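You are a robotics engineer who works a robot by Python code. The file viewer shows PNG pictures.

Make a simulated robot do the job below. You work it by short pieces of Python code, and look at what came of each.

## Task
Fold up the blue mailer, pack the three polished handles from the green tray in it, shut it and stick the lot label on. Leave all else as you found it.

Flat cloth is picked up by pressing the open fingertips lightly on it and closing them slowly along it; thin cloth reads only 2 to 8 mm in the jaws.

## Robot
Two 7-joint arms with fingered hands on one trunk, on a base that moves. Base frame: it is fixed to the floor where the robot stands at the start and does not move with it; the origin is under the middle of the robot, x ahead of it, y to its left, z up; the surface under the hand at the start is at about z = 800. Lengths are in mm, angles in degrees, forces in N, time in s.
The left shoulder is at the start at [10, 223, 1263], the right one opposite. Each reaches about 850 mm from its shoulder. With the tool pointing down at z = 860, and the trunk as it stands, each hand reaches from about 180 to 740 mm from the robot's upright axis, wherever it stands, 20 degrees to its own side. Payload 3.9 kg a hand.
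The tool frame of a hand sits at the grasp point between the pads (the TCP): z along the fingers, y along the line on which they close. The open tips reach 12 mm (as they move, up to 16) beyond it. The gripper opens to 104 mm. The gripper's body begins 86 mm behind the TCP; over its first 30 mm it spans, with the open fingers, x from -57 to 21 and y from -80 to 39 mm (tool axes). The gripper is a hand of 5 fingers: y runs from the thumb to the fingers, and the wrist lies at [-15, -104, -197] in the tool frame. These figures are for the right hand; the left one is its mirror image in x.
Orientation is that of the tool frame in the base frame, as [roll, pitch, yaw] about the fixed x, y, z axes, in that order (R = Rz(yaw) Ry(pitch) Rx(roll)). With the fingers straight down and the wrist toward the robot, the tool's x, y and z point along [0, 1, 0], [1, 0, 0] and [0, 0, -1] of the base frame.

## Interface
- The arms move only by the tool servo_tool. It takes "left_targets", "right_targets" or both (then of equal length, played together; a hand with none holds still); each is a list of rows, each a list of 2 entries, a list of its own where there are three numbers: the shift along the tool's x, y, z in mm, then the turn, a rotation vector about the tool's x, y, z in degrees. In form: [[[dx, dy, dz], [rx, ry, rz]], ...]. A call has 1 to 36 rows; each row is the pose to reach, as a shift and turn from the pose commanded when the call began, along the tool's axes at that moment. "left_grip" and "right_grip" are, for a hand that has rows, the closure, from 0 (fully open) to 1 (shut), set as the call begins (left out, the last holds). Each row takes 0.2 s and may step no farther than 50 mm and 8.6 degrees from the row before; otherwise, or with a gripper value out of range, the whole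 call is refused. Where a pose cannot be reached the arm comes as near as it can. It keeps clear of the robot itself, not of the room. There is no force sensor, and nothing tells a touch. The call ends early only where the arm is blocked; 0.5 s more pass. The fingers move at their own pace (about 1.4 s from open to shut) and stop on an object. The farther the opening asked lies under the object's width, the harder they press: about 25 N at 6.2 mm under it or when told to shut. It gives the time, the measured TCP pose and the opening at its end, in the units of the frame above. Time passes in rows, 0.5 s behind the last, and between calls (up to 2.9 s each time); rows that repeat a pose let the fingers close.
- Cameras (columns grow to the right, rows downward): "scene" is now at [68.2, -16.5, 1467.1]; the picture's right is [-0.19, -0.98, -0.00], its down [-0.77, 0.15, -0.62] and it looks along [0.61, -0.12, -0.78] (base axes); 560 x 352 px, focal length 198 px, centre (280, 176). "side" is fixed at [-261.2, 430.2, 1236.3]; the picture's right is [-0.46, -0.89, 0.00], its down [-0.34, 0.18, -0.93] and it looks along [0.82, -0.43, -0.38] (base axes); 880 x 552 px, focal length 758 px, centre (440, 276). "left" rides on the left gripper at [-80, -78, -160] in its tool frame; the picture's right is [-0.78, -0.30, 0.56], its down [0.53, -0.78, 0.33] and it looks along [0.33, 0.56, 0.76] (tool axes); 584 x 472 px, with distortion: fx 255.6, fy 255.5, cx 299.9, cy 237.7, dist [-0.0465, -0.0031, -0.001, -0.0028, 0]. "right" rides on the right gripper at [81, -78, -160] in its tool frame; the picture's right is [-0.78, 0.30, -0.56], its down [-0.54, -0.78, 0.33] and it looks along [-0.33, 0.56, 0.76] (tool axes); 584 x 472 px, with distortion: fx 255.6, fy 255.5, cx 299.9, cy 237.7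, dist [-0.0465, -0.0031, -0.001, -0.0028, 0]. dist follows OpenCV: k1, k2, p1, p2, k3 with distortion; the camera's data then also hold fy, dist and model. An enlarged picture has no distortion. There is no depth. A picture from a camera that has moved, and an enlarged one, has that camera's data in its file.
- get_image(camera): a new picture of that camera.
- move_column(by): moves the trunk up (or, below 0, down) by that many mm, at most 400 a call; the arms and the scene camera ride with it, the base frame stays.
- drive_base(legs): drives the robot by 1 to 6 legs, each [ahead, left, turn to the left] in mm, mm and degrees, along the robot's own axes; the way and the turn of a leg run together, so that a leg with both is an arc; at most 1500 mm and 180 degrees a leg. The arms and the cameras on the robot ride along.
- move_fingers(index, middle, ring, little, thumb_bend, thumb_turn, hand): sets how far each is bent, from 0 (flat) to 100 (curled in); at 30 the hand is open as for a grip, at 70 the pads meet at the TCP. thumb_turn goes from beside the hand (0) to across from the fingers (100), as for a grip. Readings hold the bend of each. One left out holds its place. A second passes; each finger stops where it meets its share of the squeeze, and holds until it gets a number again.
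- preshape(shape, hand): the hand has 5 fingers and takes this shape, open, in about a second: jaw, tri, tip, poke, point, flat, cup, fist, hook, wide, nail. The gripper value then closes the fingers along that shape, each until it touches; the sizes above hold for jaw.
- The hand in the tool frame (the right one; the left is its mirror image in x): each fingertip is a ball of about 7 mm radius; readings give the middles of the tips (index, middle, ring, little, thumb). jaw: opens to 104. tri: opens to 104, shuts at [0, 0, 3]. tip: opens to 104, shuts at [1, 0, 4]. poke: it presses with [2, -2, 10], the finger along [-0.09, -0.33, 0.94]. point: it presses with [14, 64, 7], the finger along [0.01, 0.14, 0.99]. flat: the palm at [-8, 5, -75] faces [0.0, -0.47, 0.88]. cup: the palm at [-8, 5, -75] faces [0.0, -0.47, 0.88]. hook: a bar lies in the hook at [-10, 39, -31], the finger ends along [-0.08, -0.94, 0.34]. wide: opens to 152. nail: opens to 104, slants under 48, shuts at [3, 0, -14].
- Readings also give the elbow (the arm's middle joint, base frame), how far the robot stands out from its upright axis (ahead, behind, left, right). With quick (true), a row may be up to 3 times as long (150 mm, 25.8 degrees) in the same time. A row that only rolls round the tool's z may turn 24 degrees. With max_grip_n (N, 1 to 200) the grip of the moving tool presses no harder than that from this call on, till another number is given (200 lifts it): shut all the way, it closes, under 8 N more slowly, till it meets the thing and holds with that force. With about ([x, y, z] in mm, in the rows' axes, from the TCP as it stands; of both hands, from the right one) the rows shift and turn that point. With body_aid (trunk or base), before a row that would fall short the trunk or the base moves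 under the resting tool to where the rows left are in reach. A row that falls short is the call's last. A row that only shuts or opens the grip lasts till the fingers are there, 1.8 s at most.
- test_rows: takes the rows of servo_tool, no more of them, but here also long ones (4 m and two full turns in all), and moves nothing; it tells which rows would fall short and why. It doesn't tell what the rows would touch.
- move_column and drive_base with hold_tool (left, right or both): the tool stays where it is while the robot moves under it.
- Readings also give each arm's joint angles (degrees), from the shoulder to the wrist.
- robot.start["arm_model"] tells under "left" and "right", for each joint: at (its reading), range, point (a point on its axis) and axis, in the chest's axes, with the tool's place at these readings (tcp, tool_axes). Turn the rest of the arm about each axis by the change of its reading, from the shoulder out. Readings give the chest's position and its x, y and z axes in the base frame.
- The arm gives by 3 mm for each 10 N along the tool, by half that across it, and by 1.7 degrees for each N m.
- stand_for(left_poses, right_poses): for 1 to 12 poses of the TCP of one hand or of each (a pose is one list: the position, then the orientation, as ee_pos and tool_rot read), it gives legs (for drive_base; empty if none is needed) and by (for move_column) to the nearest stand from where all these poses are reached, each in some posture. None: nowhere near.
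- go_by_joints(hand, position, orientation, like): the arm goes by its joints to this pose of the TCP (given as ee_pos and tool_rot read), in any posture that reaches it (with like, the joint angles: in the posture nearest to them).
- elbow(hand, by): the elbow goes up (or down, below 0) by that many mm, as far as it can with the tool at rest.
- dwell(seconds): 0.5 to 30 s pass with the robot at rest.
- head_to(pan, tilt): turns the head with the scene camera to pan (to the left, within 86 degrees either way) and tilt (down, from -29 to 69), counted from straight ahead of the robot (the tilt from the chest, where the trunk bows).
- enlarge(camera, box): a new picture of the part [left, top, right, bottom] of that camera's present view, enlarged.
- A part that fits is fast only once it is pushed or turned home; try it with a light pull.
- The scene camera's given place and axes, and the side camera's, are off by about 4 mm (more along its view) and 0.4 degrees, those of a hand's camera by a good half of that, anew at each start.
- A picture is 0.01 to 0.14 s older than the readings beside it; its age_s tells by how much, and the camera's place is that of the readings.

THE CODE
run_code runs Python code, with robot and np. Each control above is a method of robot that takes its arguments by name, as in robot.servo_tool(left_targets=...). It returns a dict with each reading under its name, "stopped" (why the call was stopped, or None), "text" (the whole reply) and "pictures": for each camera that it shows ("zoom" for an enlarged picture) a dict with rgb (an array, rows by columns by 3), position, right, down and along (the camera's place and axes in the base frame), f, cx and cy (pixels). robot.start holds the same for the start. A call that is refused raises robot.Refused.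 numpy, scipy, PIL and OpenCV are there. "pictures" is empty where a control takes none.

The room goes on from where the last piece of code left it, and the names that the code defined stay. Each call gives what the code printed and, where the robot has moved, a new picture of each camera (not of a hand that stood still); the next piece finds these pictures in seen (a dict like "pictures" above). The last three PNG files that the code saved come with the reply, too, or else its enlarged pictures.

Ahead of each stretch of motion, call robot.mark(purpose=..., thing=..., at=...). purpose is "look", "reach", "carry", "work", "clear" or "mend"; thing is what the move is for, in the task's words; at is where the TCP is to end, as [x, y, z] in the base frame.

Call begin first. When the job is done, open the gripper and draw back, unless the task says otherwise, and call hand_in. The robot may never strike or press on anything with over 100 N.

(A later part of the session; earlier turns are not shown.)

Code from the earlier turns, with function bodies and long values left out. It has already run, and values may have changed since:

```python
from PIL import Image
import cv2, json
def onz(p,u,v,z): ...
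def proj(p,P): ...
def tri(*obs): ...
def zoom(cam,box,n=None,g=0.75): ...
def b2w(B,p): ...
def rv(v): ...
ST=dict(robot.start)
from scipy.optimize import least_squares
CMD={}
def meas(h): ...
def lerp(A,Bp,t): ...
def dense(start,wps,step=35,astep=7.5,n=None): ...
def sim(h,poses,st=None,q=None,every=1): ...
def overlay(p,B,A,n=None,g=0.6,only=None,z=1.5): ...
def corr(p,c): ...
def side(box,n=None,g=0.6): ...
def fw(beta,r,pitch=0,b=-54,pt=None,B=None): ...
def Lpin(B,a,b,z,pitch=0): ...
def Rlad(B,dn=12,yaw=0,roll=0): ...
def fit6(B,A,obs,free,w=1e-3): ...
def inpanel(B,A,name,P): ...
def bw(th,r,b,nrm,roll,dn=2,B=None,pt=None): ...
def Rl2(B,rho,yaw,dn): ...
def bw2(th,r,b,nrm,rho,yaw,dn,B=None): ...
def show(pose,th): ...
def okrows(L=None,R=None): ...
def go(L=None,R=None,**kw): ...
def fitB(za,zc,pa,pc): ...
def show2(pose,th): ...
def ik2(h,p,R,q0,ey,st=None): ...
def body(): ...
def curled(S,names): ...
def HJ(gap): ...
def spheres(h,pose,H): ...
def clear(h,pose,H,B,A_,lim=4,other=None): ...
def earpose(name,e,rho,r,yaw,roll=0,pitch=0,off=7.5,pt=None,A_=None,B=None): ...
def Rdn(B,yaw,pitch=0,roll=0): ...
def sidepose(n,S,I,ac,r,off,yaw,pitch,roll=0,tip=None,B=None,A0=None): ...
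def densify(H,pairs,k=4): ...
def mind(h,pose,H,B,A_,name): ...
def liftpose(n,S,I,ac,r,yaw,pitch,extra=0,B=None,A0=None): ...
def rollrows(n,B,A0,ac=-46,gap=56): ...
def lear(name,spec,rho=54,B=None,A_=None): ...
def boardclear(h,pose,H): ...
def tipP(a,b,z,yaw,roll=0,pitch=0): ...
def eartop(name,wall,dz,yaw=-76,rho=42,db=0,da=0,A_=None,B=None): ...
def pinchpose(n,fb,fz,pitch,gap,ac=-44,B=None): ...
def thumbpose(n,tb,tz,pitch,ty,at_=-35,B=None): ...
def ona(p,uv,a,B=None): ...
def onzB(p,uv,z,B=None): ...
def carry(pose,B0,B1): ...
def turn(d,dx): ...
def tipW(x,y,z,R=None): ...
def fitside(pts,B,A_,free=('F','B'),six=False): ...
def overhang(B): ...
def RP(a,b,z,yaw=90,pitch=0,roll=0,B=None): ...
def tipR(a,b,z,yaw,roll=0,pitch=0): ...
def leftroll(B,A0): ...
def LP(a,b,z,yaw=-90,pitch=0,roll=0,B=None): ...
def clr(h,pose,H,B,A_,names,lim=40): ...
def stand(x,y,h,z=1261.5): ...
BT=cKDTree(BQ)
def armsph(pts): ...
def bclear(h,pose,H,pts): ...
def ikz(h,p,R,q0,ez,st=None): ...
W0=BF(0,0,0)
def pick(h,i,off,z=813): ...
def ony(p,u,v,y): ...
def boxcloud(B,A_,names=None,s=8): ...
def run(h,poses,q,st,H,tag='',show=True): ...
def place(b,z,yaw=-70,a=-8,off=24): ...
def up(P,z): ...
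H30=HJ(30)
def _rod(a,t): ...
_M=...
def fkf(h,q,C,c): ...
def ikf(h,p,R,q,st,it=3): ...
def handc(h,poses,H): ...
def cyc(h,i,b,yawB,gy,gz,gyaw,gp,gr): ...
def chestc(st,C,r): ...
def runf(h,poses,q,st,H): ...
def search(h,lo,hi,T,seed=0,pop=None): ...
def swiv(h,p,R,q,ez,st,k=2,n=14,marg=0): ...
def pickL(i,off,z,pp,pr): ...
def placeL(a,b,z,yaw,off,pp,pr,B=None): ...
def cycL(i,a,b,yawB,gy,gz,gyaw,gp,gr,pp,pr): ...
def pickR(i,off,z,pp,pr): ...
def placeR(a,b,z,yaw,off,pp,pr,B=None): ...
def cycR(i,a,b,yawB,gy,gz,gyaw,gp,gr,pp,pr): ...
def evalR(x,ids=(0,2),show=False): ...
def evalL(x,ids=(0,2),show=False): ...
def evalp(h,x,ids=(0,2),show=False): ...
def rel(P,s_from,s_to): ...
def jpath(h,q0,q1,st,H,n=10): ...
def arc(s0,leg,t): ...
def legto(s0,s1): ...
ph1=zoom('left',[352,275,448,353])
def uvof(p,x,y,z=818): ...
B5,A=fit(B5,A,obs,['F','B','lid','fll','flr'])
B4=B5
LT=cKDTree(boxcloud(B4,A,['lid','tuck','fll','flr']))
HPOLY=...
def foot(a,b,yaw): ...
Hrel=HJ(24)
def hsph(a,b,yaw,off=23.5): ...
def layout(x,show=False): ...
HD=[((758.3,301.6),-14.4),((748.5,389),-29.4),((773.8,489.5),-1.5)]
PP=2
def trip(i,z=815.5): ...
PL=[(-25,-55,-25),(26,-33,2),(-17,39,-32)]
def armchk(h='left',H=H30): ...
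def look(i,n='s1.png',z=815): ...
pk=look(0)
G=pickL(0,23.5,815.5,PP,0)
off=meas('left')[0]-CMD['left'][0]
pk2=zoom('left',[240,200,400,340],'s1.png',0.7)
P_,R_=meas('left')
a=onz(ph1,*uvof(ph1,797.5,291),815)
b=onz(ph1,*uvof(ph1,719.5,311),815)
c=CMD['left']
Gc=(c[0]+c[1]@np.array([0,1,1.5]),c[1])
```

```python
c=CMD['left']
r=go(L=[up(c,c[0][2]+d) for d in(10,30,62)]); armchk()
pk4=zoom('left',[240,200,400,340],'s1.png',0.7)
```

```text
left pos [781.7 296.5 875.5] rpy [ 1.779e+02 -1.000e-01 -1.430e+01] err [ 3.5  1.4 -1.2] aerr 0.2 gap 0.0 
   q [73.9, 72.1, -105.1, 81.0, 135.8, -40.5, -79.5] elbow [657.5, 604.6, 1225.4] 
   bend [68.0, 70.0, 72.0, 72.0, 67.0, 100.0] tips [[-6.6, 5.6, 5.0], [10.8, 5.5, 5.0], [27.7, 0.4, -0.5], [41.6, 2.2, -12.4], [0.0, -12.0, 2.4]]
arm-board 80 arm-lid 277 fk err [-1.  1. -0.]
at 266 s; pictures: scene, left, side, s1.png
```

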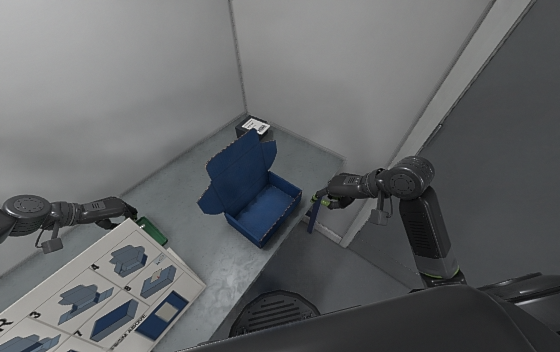

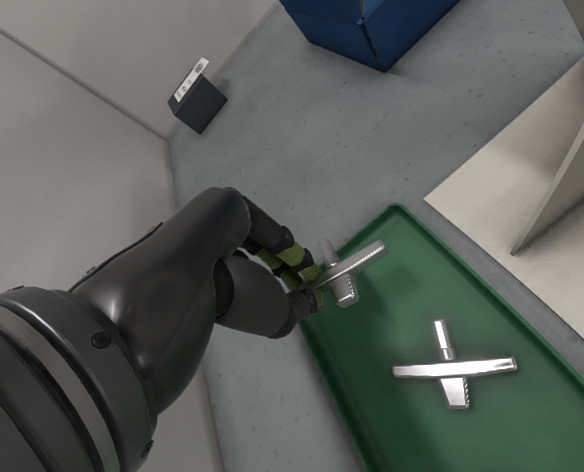

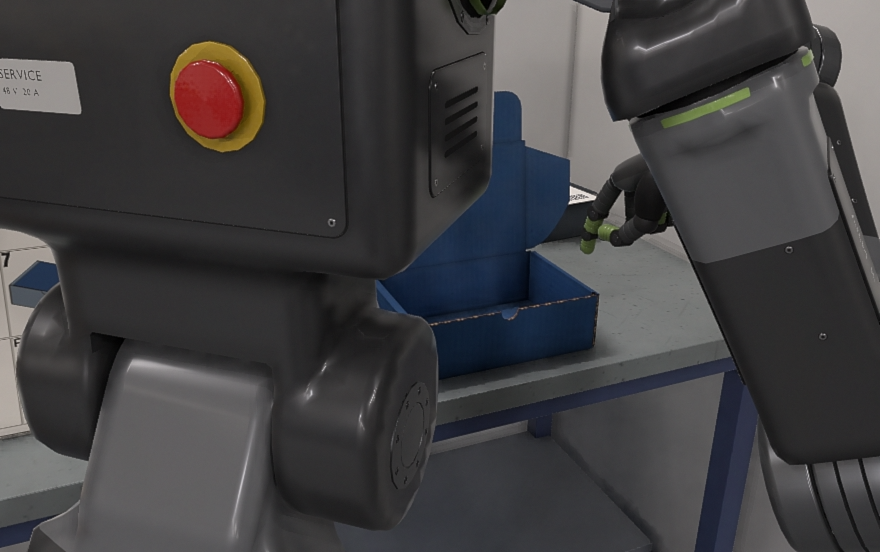

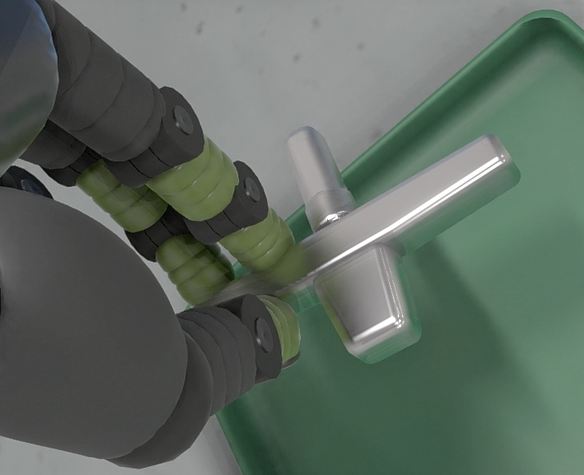

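```python
r=robot.get_image(camera='left'); p0=r['pictures']['left']; print(r['text'])
Image.fromarray((255*(np.asarray(p0['rgb'])/255.)**0.7).astype(np.uint8)).resize((1168,944)).save('s3.png')
pk5=look(0)
```

```text
taken
at 266 s; pictures: s3.png, s2.png, s1.png
```

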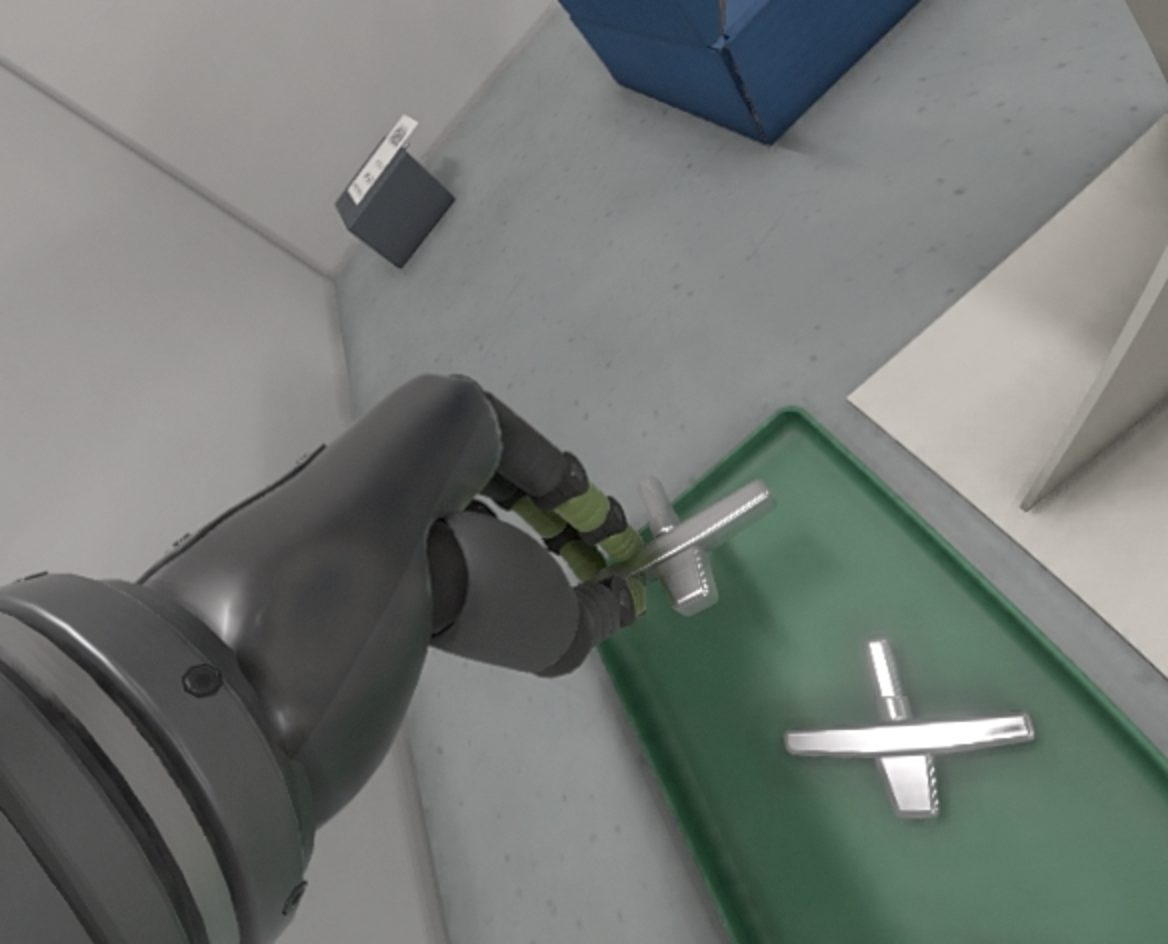

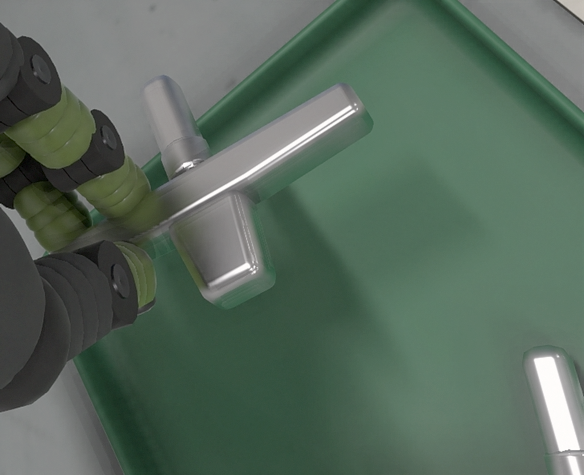

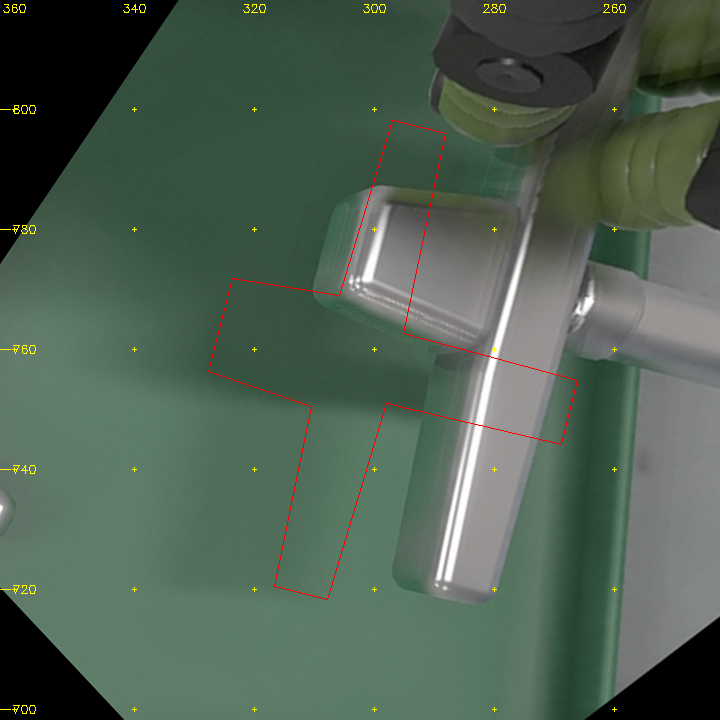

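```python
p0=robot.get_image(camera='scene')['pictures']['scene']; c=proj(p0,meas('left')[0]); print(c)
psz=zoom('scene',[c[0]-20,c[1]-12,c[0]+20,c[1]+20],'s1.png',0.7)
pk6=zoom('left',[280,235,360,310],'s2.png',0.7)
P_,R_=meas('left')
def pnp(p,P_,R_,pts,uvs):
    def f(x):
        W=(np.array(pts,float)@rv(x[3:]).T+x[:3])@R_.T+P_; return np.r_[(proj(p,W)-uvs).ravel(),0.05*x[3:]]
    s=least_squares(f,[-23.5,0,0,0,0,0]); return s.x.round(1),s.fun[:-3].round(1)
print(ST['left_fingertips'])
```

```text
[129.38949542 224.71285796]
[[-6.6, 5.6, 5.0], [10.8, 5.5, 5.0], [27.7, 0.4, -0.5], [41.6, 2.2, -12.4], [0.0, -12.0, 2.4]]
at 266 s; pictures: s1.png, s2.png
```

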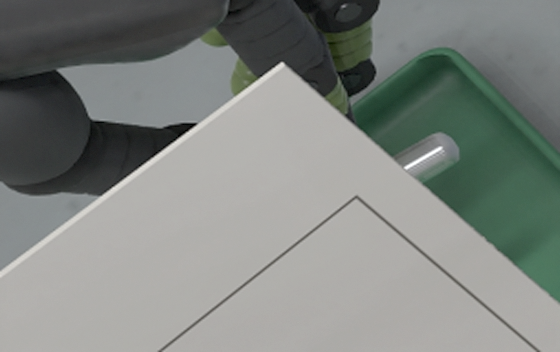

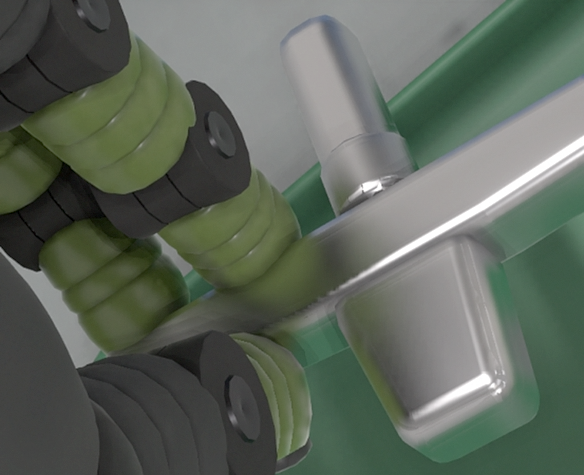

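```python
def trip(i,z=817,pq_=6):
    G=pickL(i,23.5,z,PP,0); a,b,yw=PL[i]; Q=placeL(a,b,17.5,yw,23.5,pq_,0)
    Rg=Rdn(W0,-66,0,6)
    return [G,up(G,880),(np.array([750,235,1070.]),lerp((G[0],Rg),G,0.45)[1]),(np.array([625,190,1105.]),Rg),(np.array([480,105,1060.]),lerp((G[0],Rg),Q,0.55)[1]),up(Q,915),Q]
def smooth(start,wps,r=0.3,**kw):
    P=[start]+list(wps)
    for _ in range(2):
        N=[P[0]]
        for k in range(len(P)-1):
            if k>0: N.append(lerp(P[k],P[k+1],r*0.8))
            if k<len(P)-2: N.append(lerp(P[k],P[k+1],1-r*0.8))
        N.append(P[-1]); P=N
    return dense(P[0],P[1:],**kw)
HH=dict(HJ(8)); HH.update({'h1':(60,0,5,9),'h2':(23,32,9,8),'h3':(23,-20,3,10),'h4':(40,0,5,9)})
W=trip(0); P=smooth(CMD['left'],W[2:6],step=42,astep=7)
q,d=runf('left',P,ST['left_joint angles'],ST,HH); print(len(P),q.round(),{k:np.round(v).tolist() for k,v in d.items()},np.round(handc('left',P,HH)))
print(clr('left',W[-1],Hrel,B4,A,None,20))
hb,hl=handc('left',P,HH); assert hb>30 and hl>20 and d['ab']>50
robot.mark(purpose='carry',thing='polished handle',at=W[-1][0].round().tolist())
r=go(L=P); armchk()
pk7=zoom('left',[240,200,400,340],'s1.png',0.7)
p0=r['pictures']['left']; overlay(zoom('left',[150,60,560,440]),B4,A,'s2.png',only=['base','F','B','Il','Ir'])
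```

```text
17 [  82.   -3. -112.   91.   43.  -89.  120.] {'err': 0.0, 'ab': 89.0, 'al': 93.0, 'ch': 96.0, 'jm': 7.0, 'dq': 18.0, 'w': 39.0, 'elb': [560.0, 221.0, 1212.0]} [53. 32.]
{'base': (1.7, 'tT'), 'F': (13.0, 't1')}
left pos [449.8 -41.6 913.8] rpy [ 1.739e+02 -1.000e-01  5.950e+01] err [ 1.2 -0.  -1.2] aerr 0.2 gap 0.0 
   q [81.2, -1.1, -110.4, 92.2, 40.6, -89.9, 119.5] elbow [564.7, 221.1, 1202.4] 
   bend [69.0, 70.0, 72.0, 72.0, 67.0, 100.0] tips [[-7.4, 5.1, 5.2], [6.0, 4.8, 3.7], [27.7, 0.4, -0.5], [41.6, 2.2, -12.4], [-1.4, -13.2, 2.9]]
arm-board 80 arm-lid 88 fk err [0.3 2.2 0.4]
Traceback (most recent call last):
  File "code212", line 22, in <module>
    p0=r['pictures']['left']; overlay(zoom('left',[150,60,560,440]),B4,A,'s2.png',only=['base','F','B','Il','Ir'])
       ~~~~~~~~~~~~~^^^^^^^^
KeyError: 'left'
at 270 s; pictures: scene, left, side, s1.png
```

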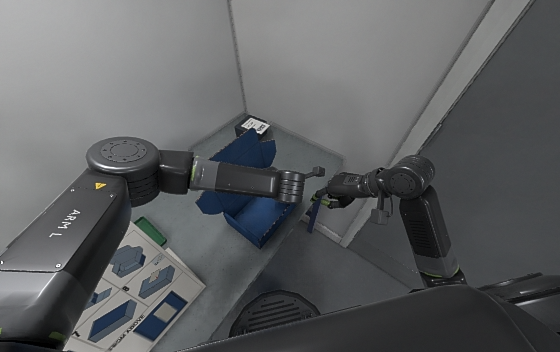

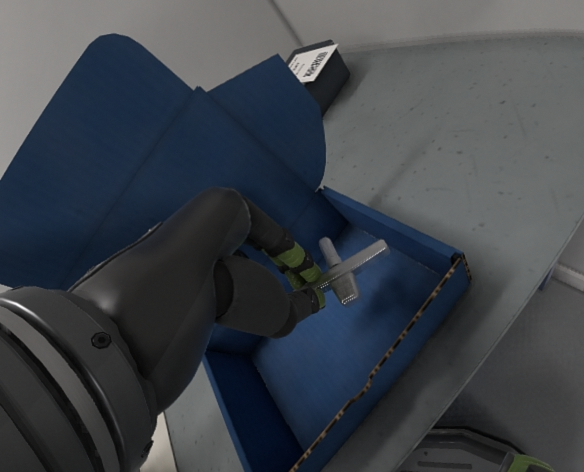

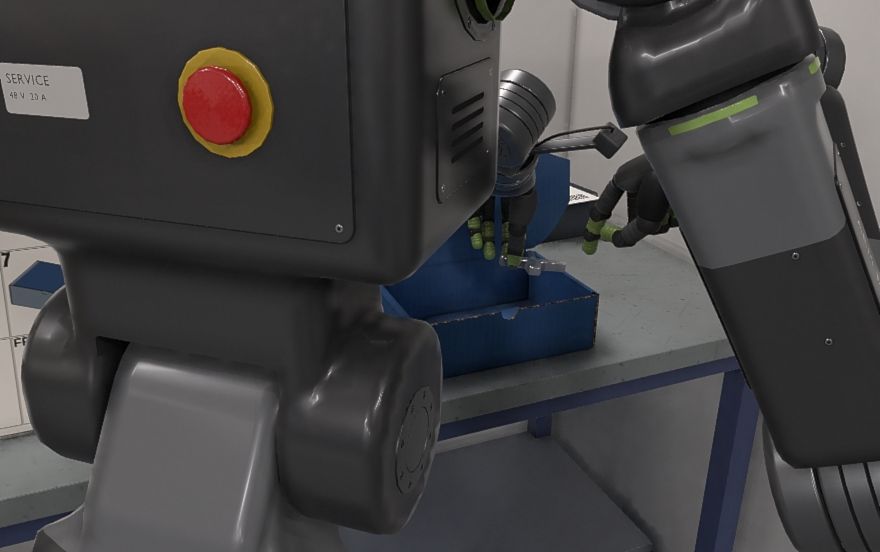

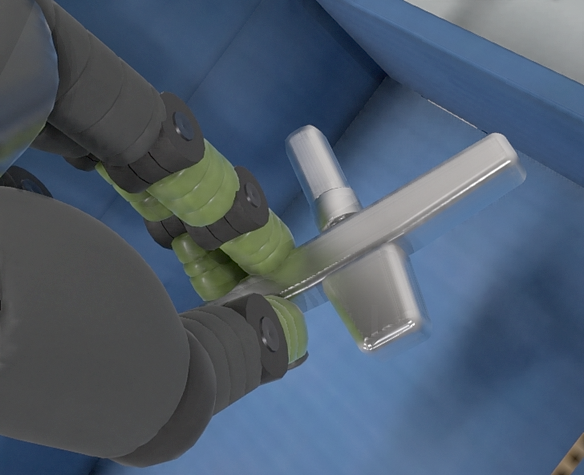

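```python
ps1=side([460,205,600,295],'s1.png',0.6)
P_,R_=meas('left')
im=np.ascontiguousarray((255*(np.asarray(ps1['rgb'])/255.)**0.6).astype(np.uint8))
for z,col in((0,(255,0,0)),(12,(255,255,0))):
    Wd=(np.c_[HPOLY+[-23.5,-3],np.full(12,z)])@R_.T+P_; cv2.polylines(im,[np.int32(proj(ps1,Wd))],True,col,1)
for t in ST['left_fingertips']: cv2.circle(im,tuple(np.int32(proj(ps1,P_+R_@np.array(t))).tolist()),3,(0,255,255),-1)
Image.fromarray(im).save('s3.png')
overlay(zoom('left',[190,130,500,460]),B4,A,'s2.png',only=['base','F','B','Il','Ir'])
q,d=runf('left',dense(CMD['left'],[W[-1]],step=20),ST['left_joint angles'],ST,HH); print(q.round(),d)
```

```text
[  71.   -5. -117.   79.   33.  -82.  122.] {'err': np.float64(0.0004699498080230884), 'ab': np.float64(50.12715822317429), 'al': np.float64(68.02659445615045), 'ch': np.float64(132.4204589881716), 'jm': np.float64(18.021399753298844), 'dq': np.float64(2.9140510415954566), 'w': np.float64(81.83770351900357), 'elb': array([ 537.,  222., 1147.])}
at 270 s; pictures: s1.png, s3.png, s2.png
```

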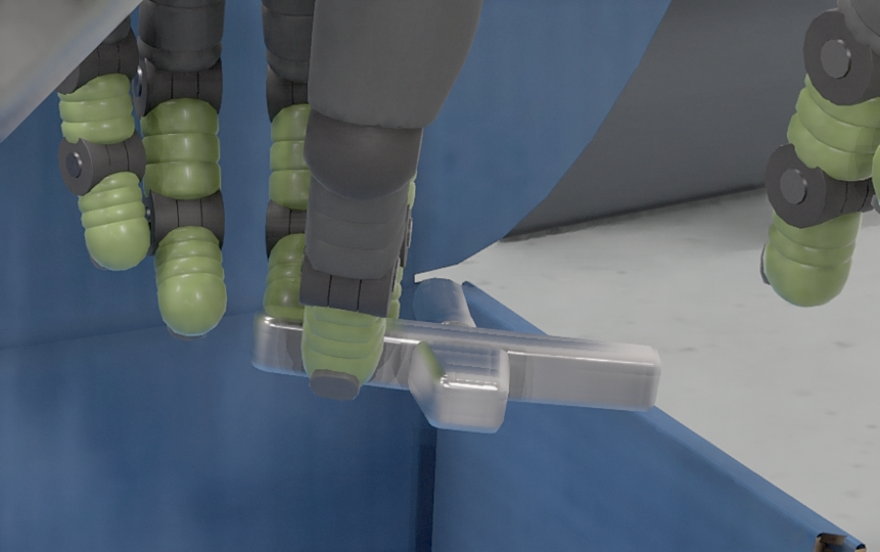

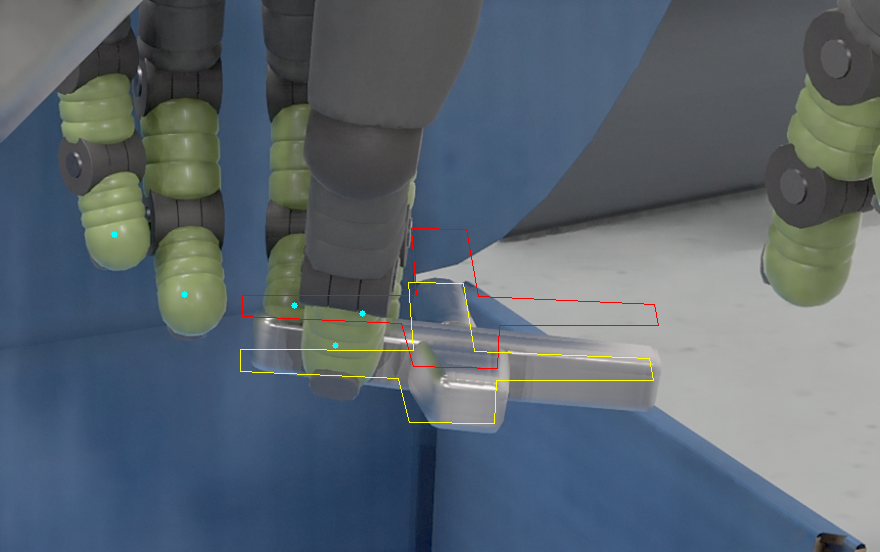

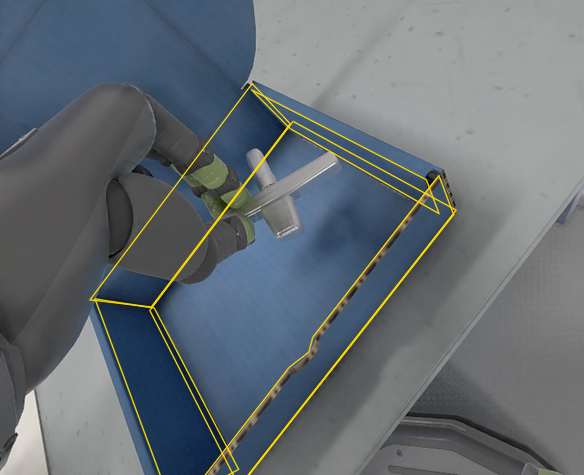

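```python
Q=W[-1]; P=dense(CMD['left'],[up(Q,835)],n=3)+[up(Q,824),up(Q,819),Q]
r=go(L=P); armchk()
robot.mark(purpose='clear',thing='polished handle',at=up(Q,915)[0].round().tolist())
r=go(L=[Q],lg=0.76)
pk8=zoom('left',[220,170,430,360],'s1.png',0.7)
```

```text
left pos [450.5 -40.6 815.8] rpy [173.9   0.   59.5] err [ 1.9  1.  -1.7] aerr 0.2 gap 0.0 
   q [64.5, -1.5, -108.4, 80.2, 25.0, -85.6, 115.2] elbow [543.5, 246.1, 1112.3] 
   bend [69.0, 70.0, 72.0, 72.0, 66.0, 100.0] tips [[-7.4, 5.1, 5.2], [6.0, 4.8, 3.7], [27.7, 0.4, -0.5], [41.6, 2.2, -12.4], [-3.0, -13.4, 3.2]]
arm-board 19 arm-lid 64 fk err [-0.1  1.6  2.1]
left pos [450.5 -40.7 816.3] rpy [173.9   0.   59.5] err [ 1.9  0.9 -1.2] aerr 0.2 gap 30.2 
   q [64.6, -1.5, -108.3, 80.3, 25.1, -85.6, 115.2] elbow [540.2, 244.2, 1112.7] 
   bend [60.0, 60.0, 60.0, 60.0, 57.0, 100.0] tips [[-5.7, 20.1, 4.3], [11.3, 21.1, 4.5], [26.7, 19.4, 0.2], [42.9, 22.1, -12.4], [-0.3, -24.3, 3.0]]
at 274 s; pictures: scene, left, side, s1.png
```

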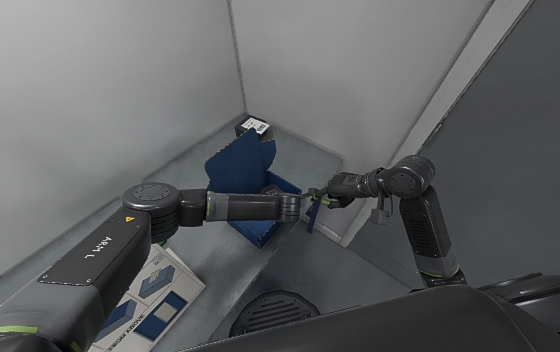

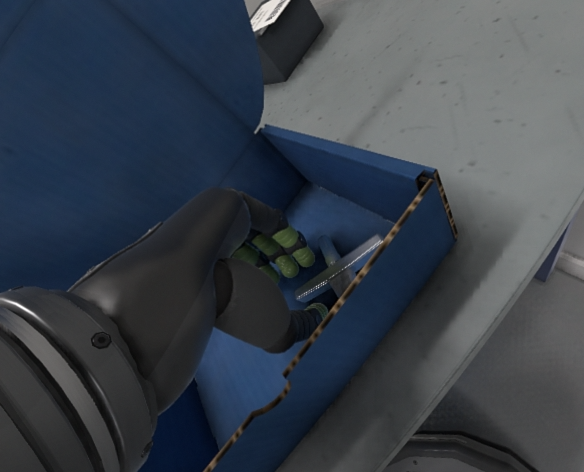

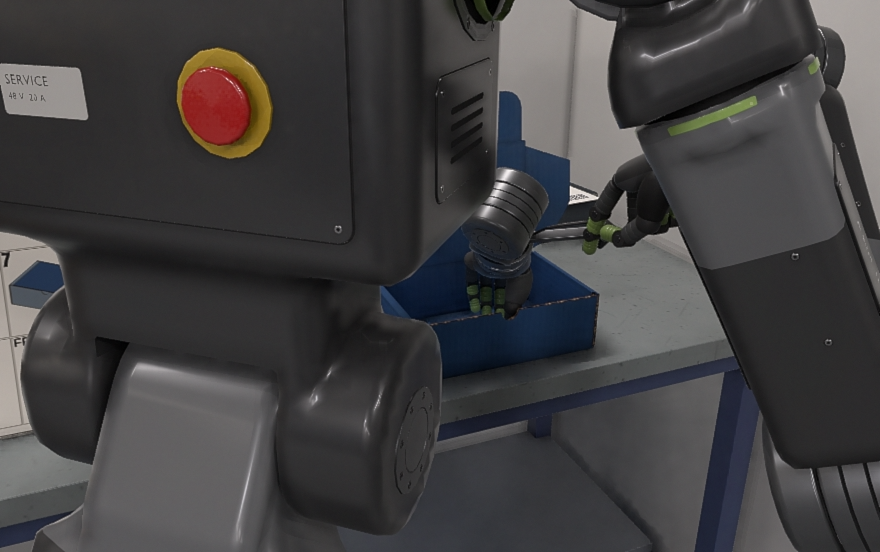

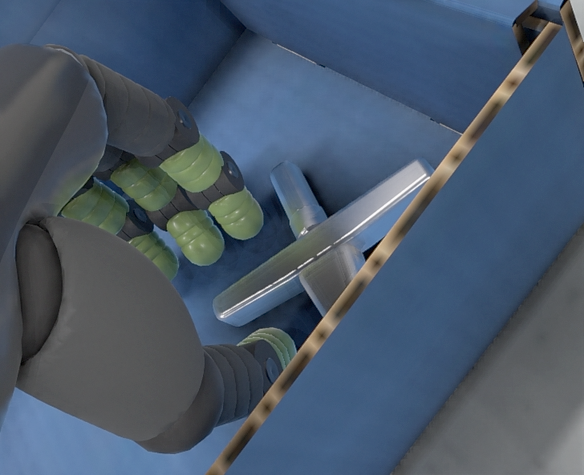

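```python
def scan(P,q0,ezs,st=ST):
    out=[]
    for ez in ezs:
        q,e,pts=swiv('left',*P,q0,ez,st,n=25); C,r=armsph(pts); out.append(f"z{pts[3][2]:.0f} e{e:.0f} b{(BT.query(C)[0]-r).min():.0f} l{(LT.query(C)[0]-r).min():.0f} q{q.round().astype(int).tolist()}")
    print('\n   '.join(out))
for i in(1,2):
    W=trip(i); print('pick',i,end=' '); scan(W[0],[70,65,-111,72,149,-37,-93],(1180,1200,1220,1240))
    print('place',i,end=' '); scan(W[-1],ST['left_joint angles'],(1110,1150,1190,1230))
```

```text
pick 1 z1180 e0 b35 l329 q[45, 72, -78, 70, 136, -56, -104]
   z1200 e0 b54 l329 q[61, 72, -100, 70, 145, -53, -109]
   z1220 e0 b70 l329 q[76, 70, -123, 70, 157, -50, -115]
   z1229 e0 b77 l329 q[82, 69, -132, 70, 163, -49, -118]
place 1 z1110 e0 b33 l62 q[63, -4, -104, 70, 33, -97, 128]
   z1150 e0 b64 l62 q[71, -8, -117, 70, 47, -91, 136]
   z1190 e0 b108 l74 q[79, -13, -130, 70, 60, -83, 142]
   z1230 e0 b165 l103 q[87, -21, -144, 70, 75, -72, 146]
pick 2 z1180 e0 b5 l431 q[-19, 77, -13, 72, 136, -48, -95]
   z1200 e0 b20 l431 q[-10, 81, -28, 72, 147, -45, -100]
   z1219 e0 b35 l431 q[22, 85, -67, 72, 159, -42, -107]
   z1226 e0 b41 l431 q[43, 85, -91, 72, 164, -42, -110]
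place 2 z1110 e0 b-30 l70 q[63, 14, -111, 103, 16, -88, 116]
   z1149 e0 b6 l75 q[72, 10, -121, 103, 23, -85, 125]
   z1190 e0 b52 l87 q[80, 4, -131, 103, 30, -80, 135]
   z1230 e0 b105 l93 q[87, -3, -140, 103, 36, -74, 144]
at 274 s; pictures: none, as the robot has not moved
```

```python
Wp=trip(0); W=trip(1)
via=(np.array([755,265,1075.]),W[2][1]); T=up(W[0],875)
P=smooth(CMD['left'],[up(Wp[-1],960),Wp[4],Wp[3],via,(np.r_[W[0][0][:2],990],W[0][1]),T],step=47,astep=8)
q,d=runf('left',P,ST['left_joint angles'],ST,H30); print(len(P),q.round(),{k:np.round(v).tolist() for k,v in d.items()},np.round(handc('left',P,H30)))
sim('left',P[:6]); print([clr('left',p,Hrel,B4,A,None,12) for p in P[:4]])
```

```text
20 [  68.   78. -100.   78.  139.  -56. -100.] {'err': 0.0, 'ab': 26.0, 'al': 70.0, 'ch': 96.0, 'jm': 7.0, 'dq': 22.0, 'w': 55.0, 'elb': [642.0, 638.0, 1226.0]} [58. 42.]
0 tcp [449. -42. 862.] q [  69.   -1. -105.   86.   28.  -90.  114.] e 0.0 0.0 elb [ 552.  241. 1136.] wr [ 349.   34. 1047.]
1 tcp [449. -40. 907.] q [  73.    1. -102.   91.   32.  -95.  112.] e 0.0 0.0 elb [ 564.  239. 1158.] wr [ 349.   36. 1092.]
2 tcp [452. -28. 949.] q [ 76.   4. -99.  98.  35. -98. 111.] e 0.0 0.0 elb [ 580.  246. 1181.] wr [ 354.   50. 1135.]
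3 tcp [457.  -1. 984.] q [  80.    8.  -97.  107.   38. -101.  109.] e 0.0 0.0 elb [ 602.  263. 1201.] wr [ 363.   79. 1171.]
4 tcp [ 465.   34. 1011.] q [  83.   14.  -95.  117.   41. -103.  107.] e 0.0 0.0 elb [ 625.  287. 1218.] wr [ 376.  116. 1199.]
5 tcp [ 476.   69. 1035.] q [  85.   21.  -93.  126.   44. -102.  103.] e 0.0 0.0 elb [ 648.  320. 1235.] wr [ 393.  155. 1224.]
[{}, {}, {}, {}]
at 274 s; pictures: none, as the robot has not moved
```

```python
robot.mark(purpose='reach',thing='polished handle',at=W[0][0].round().tolist())
r=go(L=P); armchk()
q,d=runf('left',dense(T,[W[0]],step=15),ST['left_joint angles'],ST,H30); print(q.round(),{k:np.round(v).tolist() for k,v in d.items()})
pk=look(1)
psx=zoom('scene',[200,150,310,255],'s3.png',0.6)
```

```text
left pos [770.8 379.6 873.3] rpy [177.7   0.  -29.3] err [ 1.8  2.1 -1.7] aerr 0.3 gap 26.9 
   q [66.2, 78.7, -97.9, 77.9, 138.9, -56.1, -100.4] elbow [643.9, 637.7, 1225.4] 
   bend [60.0, 60.0, 60.0, 60.0, 59.0, 100.0] tips [[-5.7, 20.1, 4.3], [11.3, 21.1, 4.5], [26.7, 19.4, 0.2], [42.9, 22.1, -12.4], [-0.3, -20.1, 3.5]]
arm-board 75 arm-lid 337 fk err [ 1.5  3.5 -0.1]
[  60.   72.  -99.   71.  144.  -52. -107.] {'err': 0.0, 'ab': 54.0, 'al': 328.0, 'ch': 329.0, 'jm': 20.0, 'dq': 2.0, 'w': 52.0, 'elb': [653.0, 618.0, 1198.0]}
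at 278 s; pictures: scene, left, side, s2.png, s1.png, s3.png
```

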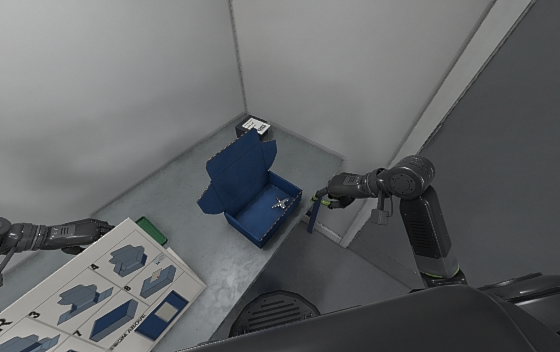

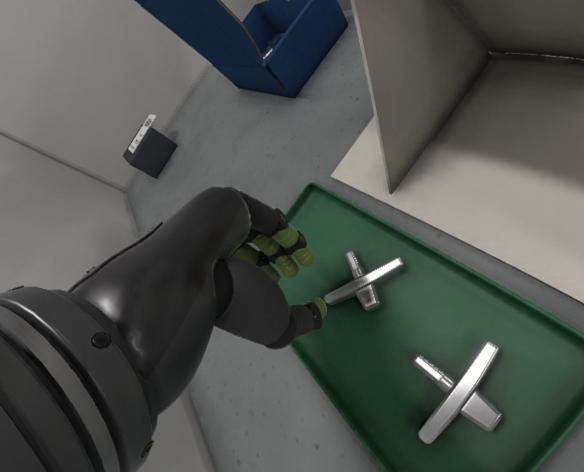

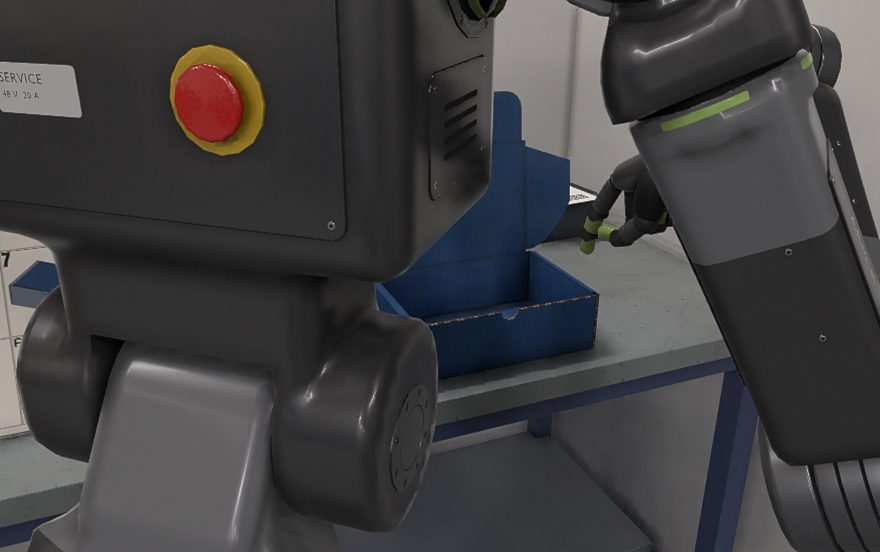

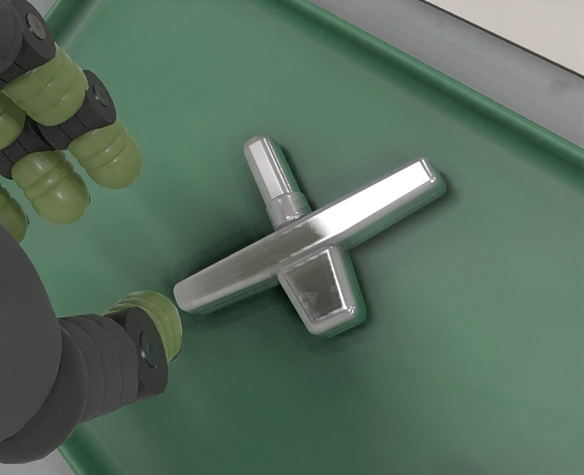

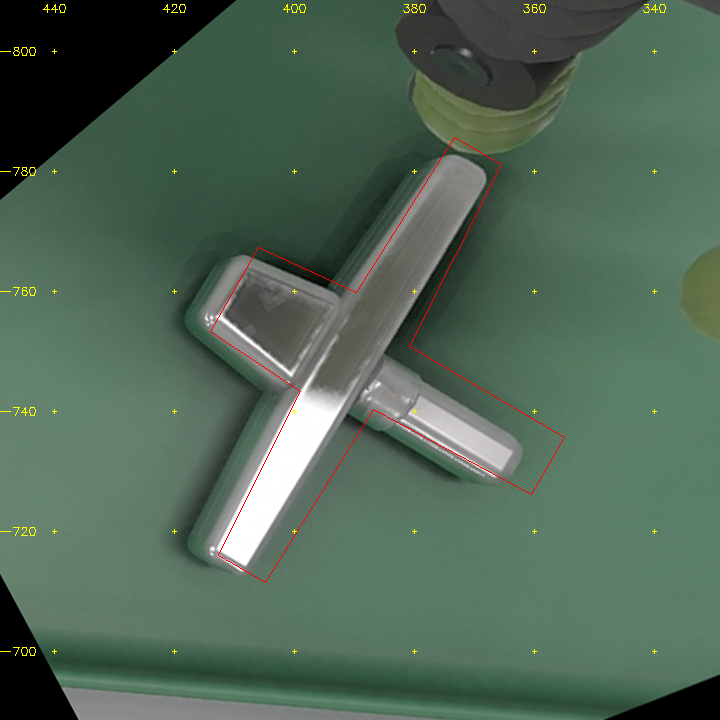

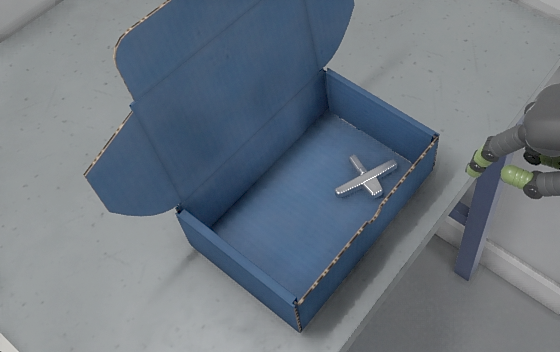

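```python
HD[1]=((747.5,391.6),-29.4)
G=pickL(1,22.5,817,PP,0); off=meas('left')[0]-CMD['left'][0]; Gc=(G[0]-off*[1,1,0.6],G[1])
r=go(L=dense(CMD['left'],[up(Gc,826)],n=2)+[Gc]); print(G[0].round(1)); armchk()
pk2=zoom('left',[240,200,400,340],'s1.png',0.7)
assert np.linalg.norm((meas('left')[0]-G[0])[:2])<3
r=go(L=[Gc]*5,lg=1.0)
robot.mark(purpose='carry',thing='polished handle',at=trip(1)[-1][0].round().tolist())
r=go(L=[up(Gc,Gc[0][2]+d) for d in(8,28,60)])
pk4=zoom('left',[240,200,400,340],'s2.png',0.7)
```

```text
left pos [767.2 378.6 817.7] rpy [178.   -0.3 -29.2] err [ 1.9  0.2 -0.3] aerr 0.4 gap 24.8 
   q [58.2, 73.4, -97.3, 71.7, 144.0, -52.1, -107.9] elbow [646.3, 616.1, 1201.6] 
   bend [60.0, 60.0, 60.0, 60.0, 61.0, 100.0] tips [[-5.7, 20.1, 4.3], [11.3, 21.1, 4.5], [26.7, 19.4, 0.2], [42.9, 22.1, -12.4], [0.4, -21.0, 3.3]]
[767.1 380.6 817. ]
arm-board 52 arm-lid 331 fk err [-0.3  2.7  0.3]
left pos [767.2 378.6 817.2] rpy [177.9  -0.3 -29.2] err [ 1.9  0.2 -0.8] aerr 0.4 gap 1.3 
   q [58.1, 73.3, -97.2, 71.6, 144.1, -52.1, -108.1] elbow [646.3, 616.1, 1201.6] 
   bend [67.0, 66.0, 71.0, 71.0, 69.0, 100.0] tips [[-8.4, 9.3, 3.7], [12.5, 11.4, 5.2], [26.6, 3.8, 0.5], [43.2, 6.1, -12.5], [-0.1, -9.6, 3.2]]
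left pos [766.2 380.  877.3] rpy [177.9  -0.2 -29.2] err [ 0.9  1.6 -0.7] aerr 0.3 gap 1.8 
   q [63.8, 79.7, -94.7, 79.9, 137.2, -55.7, -98.8] elbow [637.7, 644.7, 1226.5] 
   bend [68.0, 67.0, 71.0, 71.0, 69.0, 100.0] tips [[-8.6, 9.1, 3.8], [13.1, 11.1, 3.4], [26.6, 3.8, 0.5], [43.2, 6.1, -12.5], [1.0, -9.4, 2.7]]
at 283 s; pictures: scene, left, side, s1.png, s2.png
```

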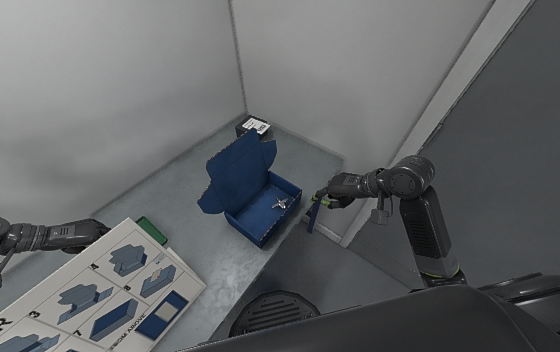

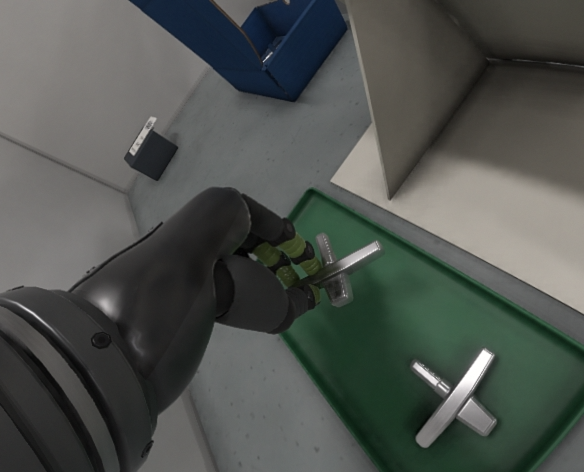

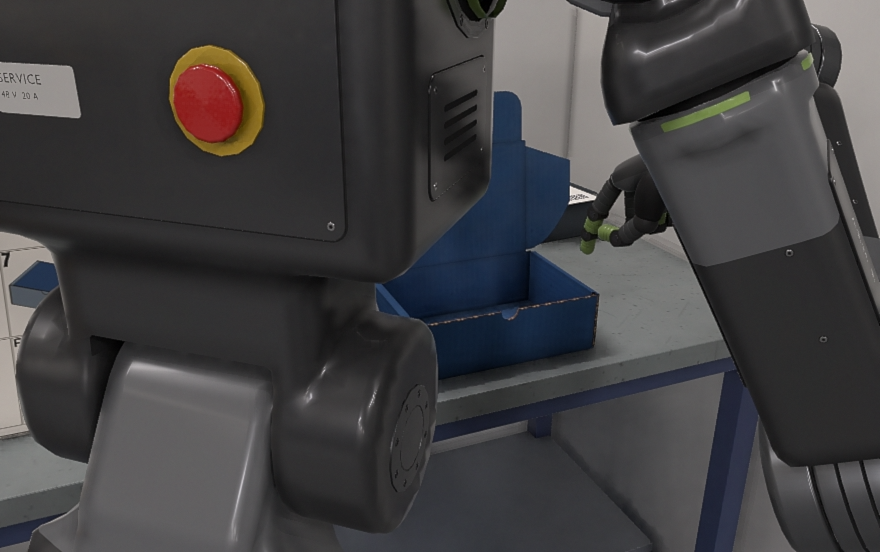

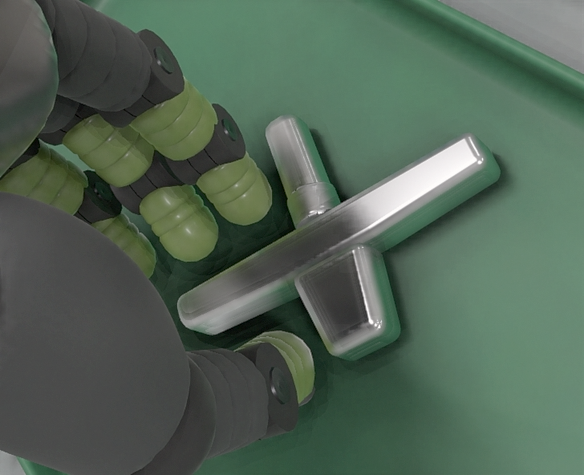

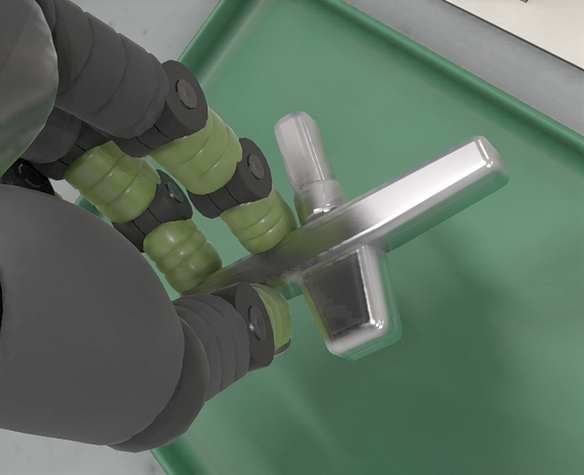

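```python
def boxview(p,z=12,n='s1.png',extra=()):
    s=3; a_=np.arange(110,-110,-1/s); b_=np.arange(150,-150,-1/s); X,Y=np.meshgrid(a_,b_,indexing='ij')
    uv=proj(p,b2w(B4,np.stack([X,Y,np.full_like(X,z)],-1))).astype(np.float32)
    im=cv2.remap(np.asarray(p['rgb']).astype(np.uint8),uv[...,0]-0.5,uv[...,1]-0.5,cv2.INTER_CUBIC); im=np.ascontiguousarray((255*(im/255.)**0.6).astype(np.uint8))
    for F in [foot(*v) for v in extra]+[np.array([(-75,-109),(75,-109),(75,109),(-75,109)])]: cv2.polylines(im,[np.int32(np.c_[(150-F[:,1])*s,(110-F[:,0])*s])],True,(255,255,0),1)
    Image.fromarray(im).save(n)
boxview(psx,12,'s1.png',PL)
def runlim(P,q,lim=-108):
    old=_M['left'][5][0][2]; _M['left'][5][0][2]=min(lim,q[2]-0.5)
    try: return runf('left',P,q,ST,HH)
    finally: _M['left'][5][0][2]=old
W=trip(1,pq_=3); via=(np.array([755,255,1075.]),W[2][1])
P=smooth(CMD['left'],[(np.r_[W[0][0][:2],970],W[0][1]),via]+W[3:6],step=42,astep=7)
for f in(runlim,lambda P,q:runf('left',P,q,ST,HH)):
    q,d=f(P,ST['left_joint angles']); print(len(P),q.round(),{k:np.round(v).tolist() for k,v in d.items()},np.round(handc('left',P,HH)))
    q,d=f(dense(W[5],[W[6]],step=20),q); print('  down',q.round(),{k:np.round(v).tolist() for k,v in d.items()})
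print(clr('left',W[-1],Hrel,B4,A,None,20))
```

```text
19 [  73.   -1.  -98.   82.   42. -106.  126.] {'err': 0.0, 'ab': 40.0, 'al': 67.0, 'ch': 101.0, 'jm': 3.0, 'dq': 20.0, 'w': 55.0, 'elb': [560.0, 236.0, 1161.0]} [52. 16.]
  down [  64.   -4. -104.   70.   36.  -95.  128.] {'err': 0.0, 'ab': 28.0, 'al': 59.0, 'ch': 120.0, 'jm': 4.0, 'dq': 3.0, 'w': 95.0, 'elb': [532.0, 239.0, 1114.0]}
19 [  73.   -1.  -98.   82.   42. -106.  126.] {'err': 0.0, 'ab': 40.0, 'al': 67.0, 'ch': 101.0, 'jm': 3.0, 'dq': 20.0, 'w': 55.0, 'elb': [560.0, 236.0, 1161.0]} [52. 16.]
  down [  64.   -4. -104.   70.   36.  -95.  128.] {'err': 0.0, 'ab': 28.0, 'al': 59.0, 'ch': 120.0, 'jm': 11.0, 'dq': 3.0, 'w': 95.0, 'elb': [532.0, 239.0, 1114.0]}
{'base': (2.7, 'tT'), 'B': (10.8, 'iP'), 'lid': (13.7, 'lP')}
at 283 s; pictures: s1.png
```

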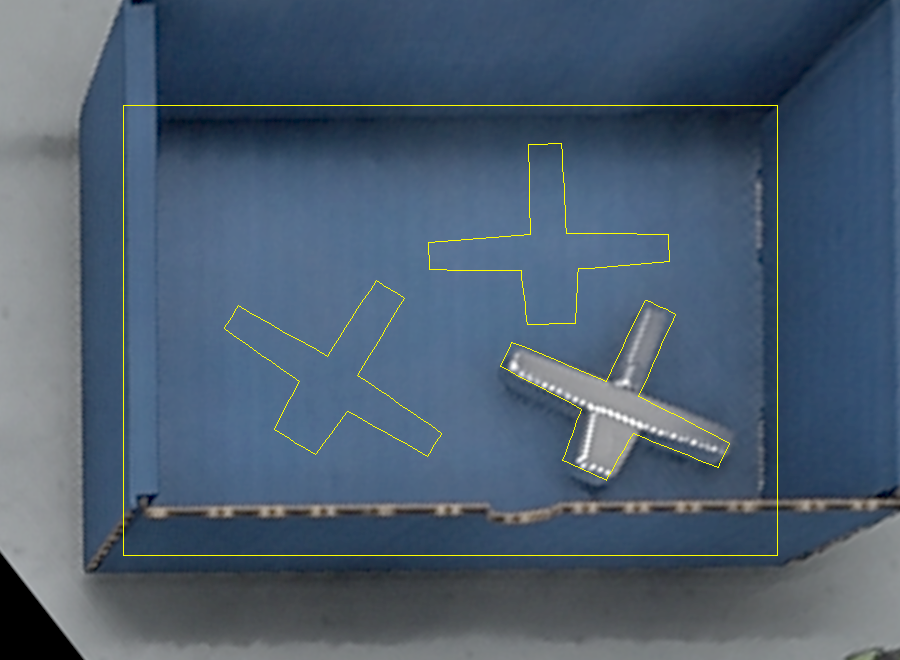

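```python
T=(W[6][0]+[-8,0,0],W[6][1]); T=up(T,945)
P=smooth(CMD['left'],[(np.r_[W[0][0][:2],970],W[0][1]),via,W[3],W[4],T],step=44,astep=7.5); print(len(P),np.round(handc('left',P,HH)))
r=go(L=P); armchk()
q,d=runlim(dense(T,[W[6]],step=20),ST['left_joint angles']); print('  down',q.round(),{k:np.round(v).tolist() for k,v in d.items()})
pk7=zoom('left',[240,200,400,340],'s1.png',0.7)
ps1=side([440,160,620,280],'s2.png',0.6)
```

```text
18 [52. 28.]
left pos [484.1 -22.6 943.6] rpy [ 1.77e+02 -1.00e-01  8.66e+01] err [ 1.1 -1.4 -1.4] aerr 0.1 gap 2.2 
   q [83.7, -1.8, -105.8, 85.7, 55.4, -101.7, 133.2] elbow [564.4, 220.6, 1222.5] 
   bend [67.0, 67.0, 71.0, 71.0, 69.0, 100.0] tips [[-5.0, 9.9, 4.5], [9.1, 9.5, 3.6], [26.6, 3.8, 0.5], [43.2, 6.1, -12.5], [0.1, -8.8, 3.5]]
arm-board 98 arm-lid 96 fk err [-1.3  1.8  1.8]
  down [  66.   -4. -107.   71.   39.  -93.  130.] {'err': 0.0, 'ab': 36.0, 'al': 57.0, 'ch': 125.0, 'jm': 1.0, 'dq': 3.0, 'w': 93.0, 'elb': [534.0, 233.0, 1125.0]}
at 287 s; pictures: scene, left, side, s1.png, s2.png
```

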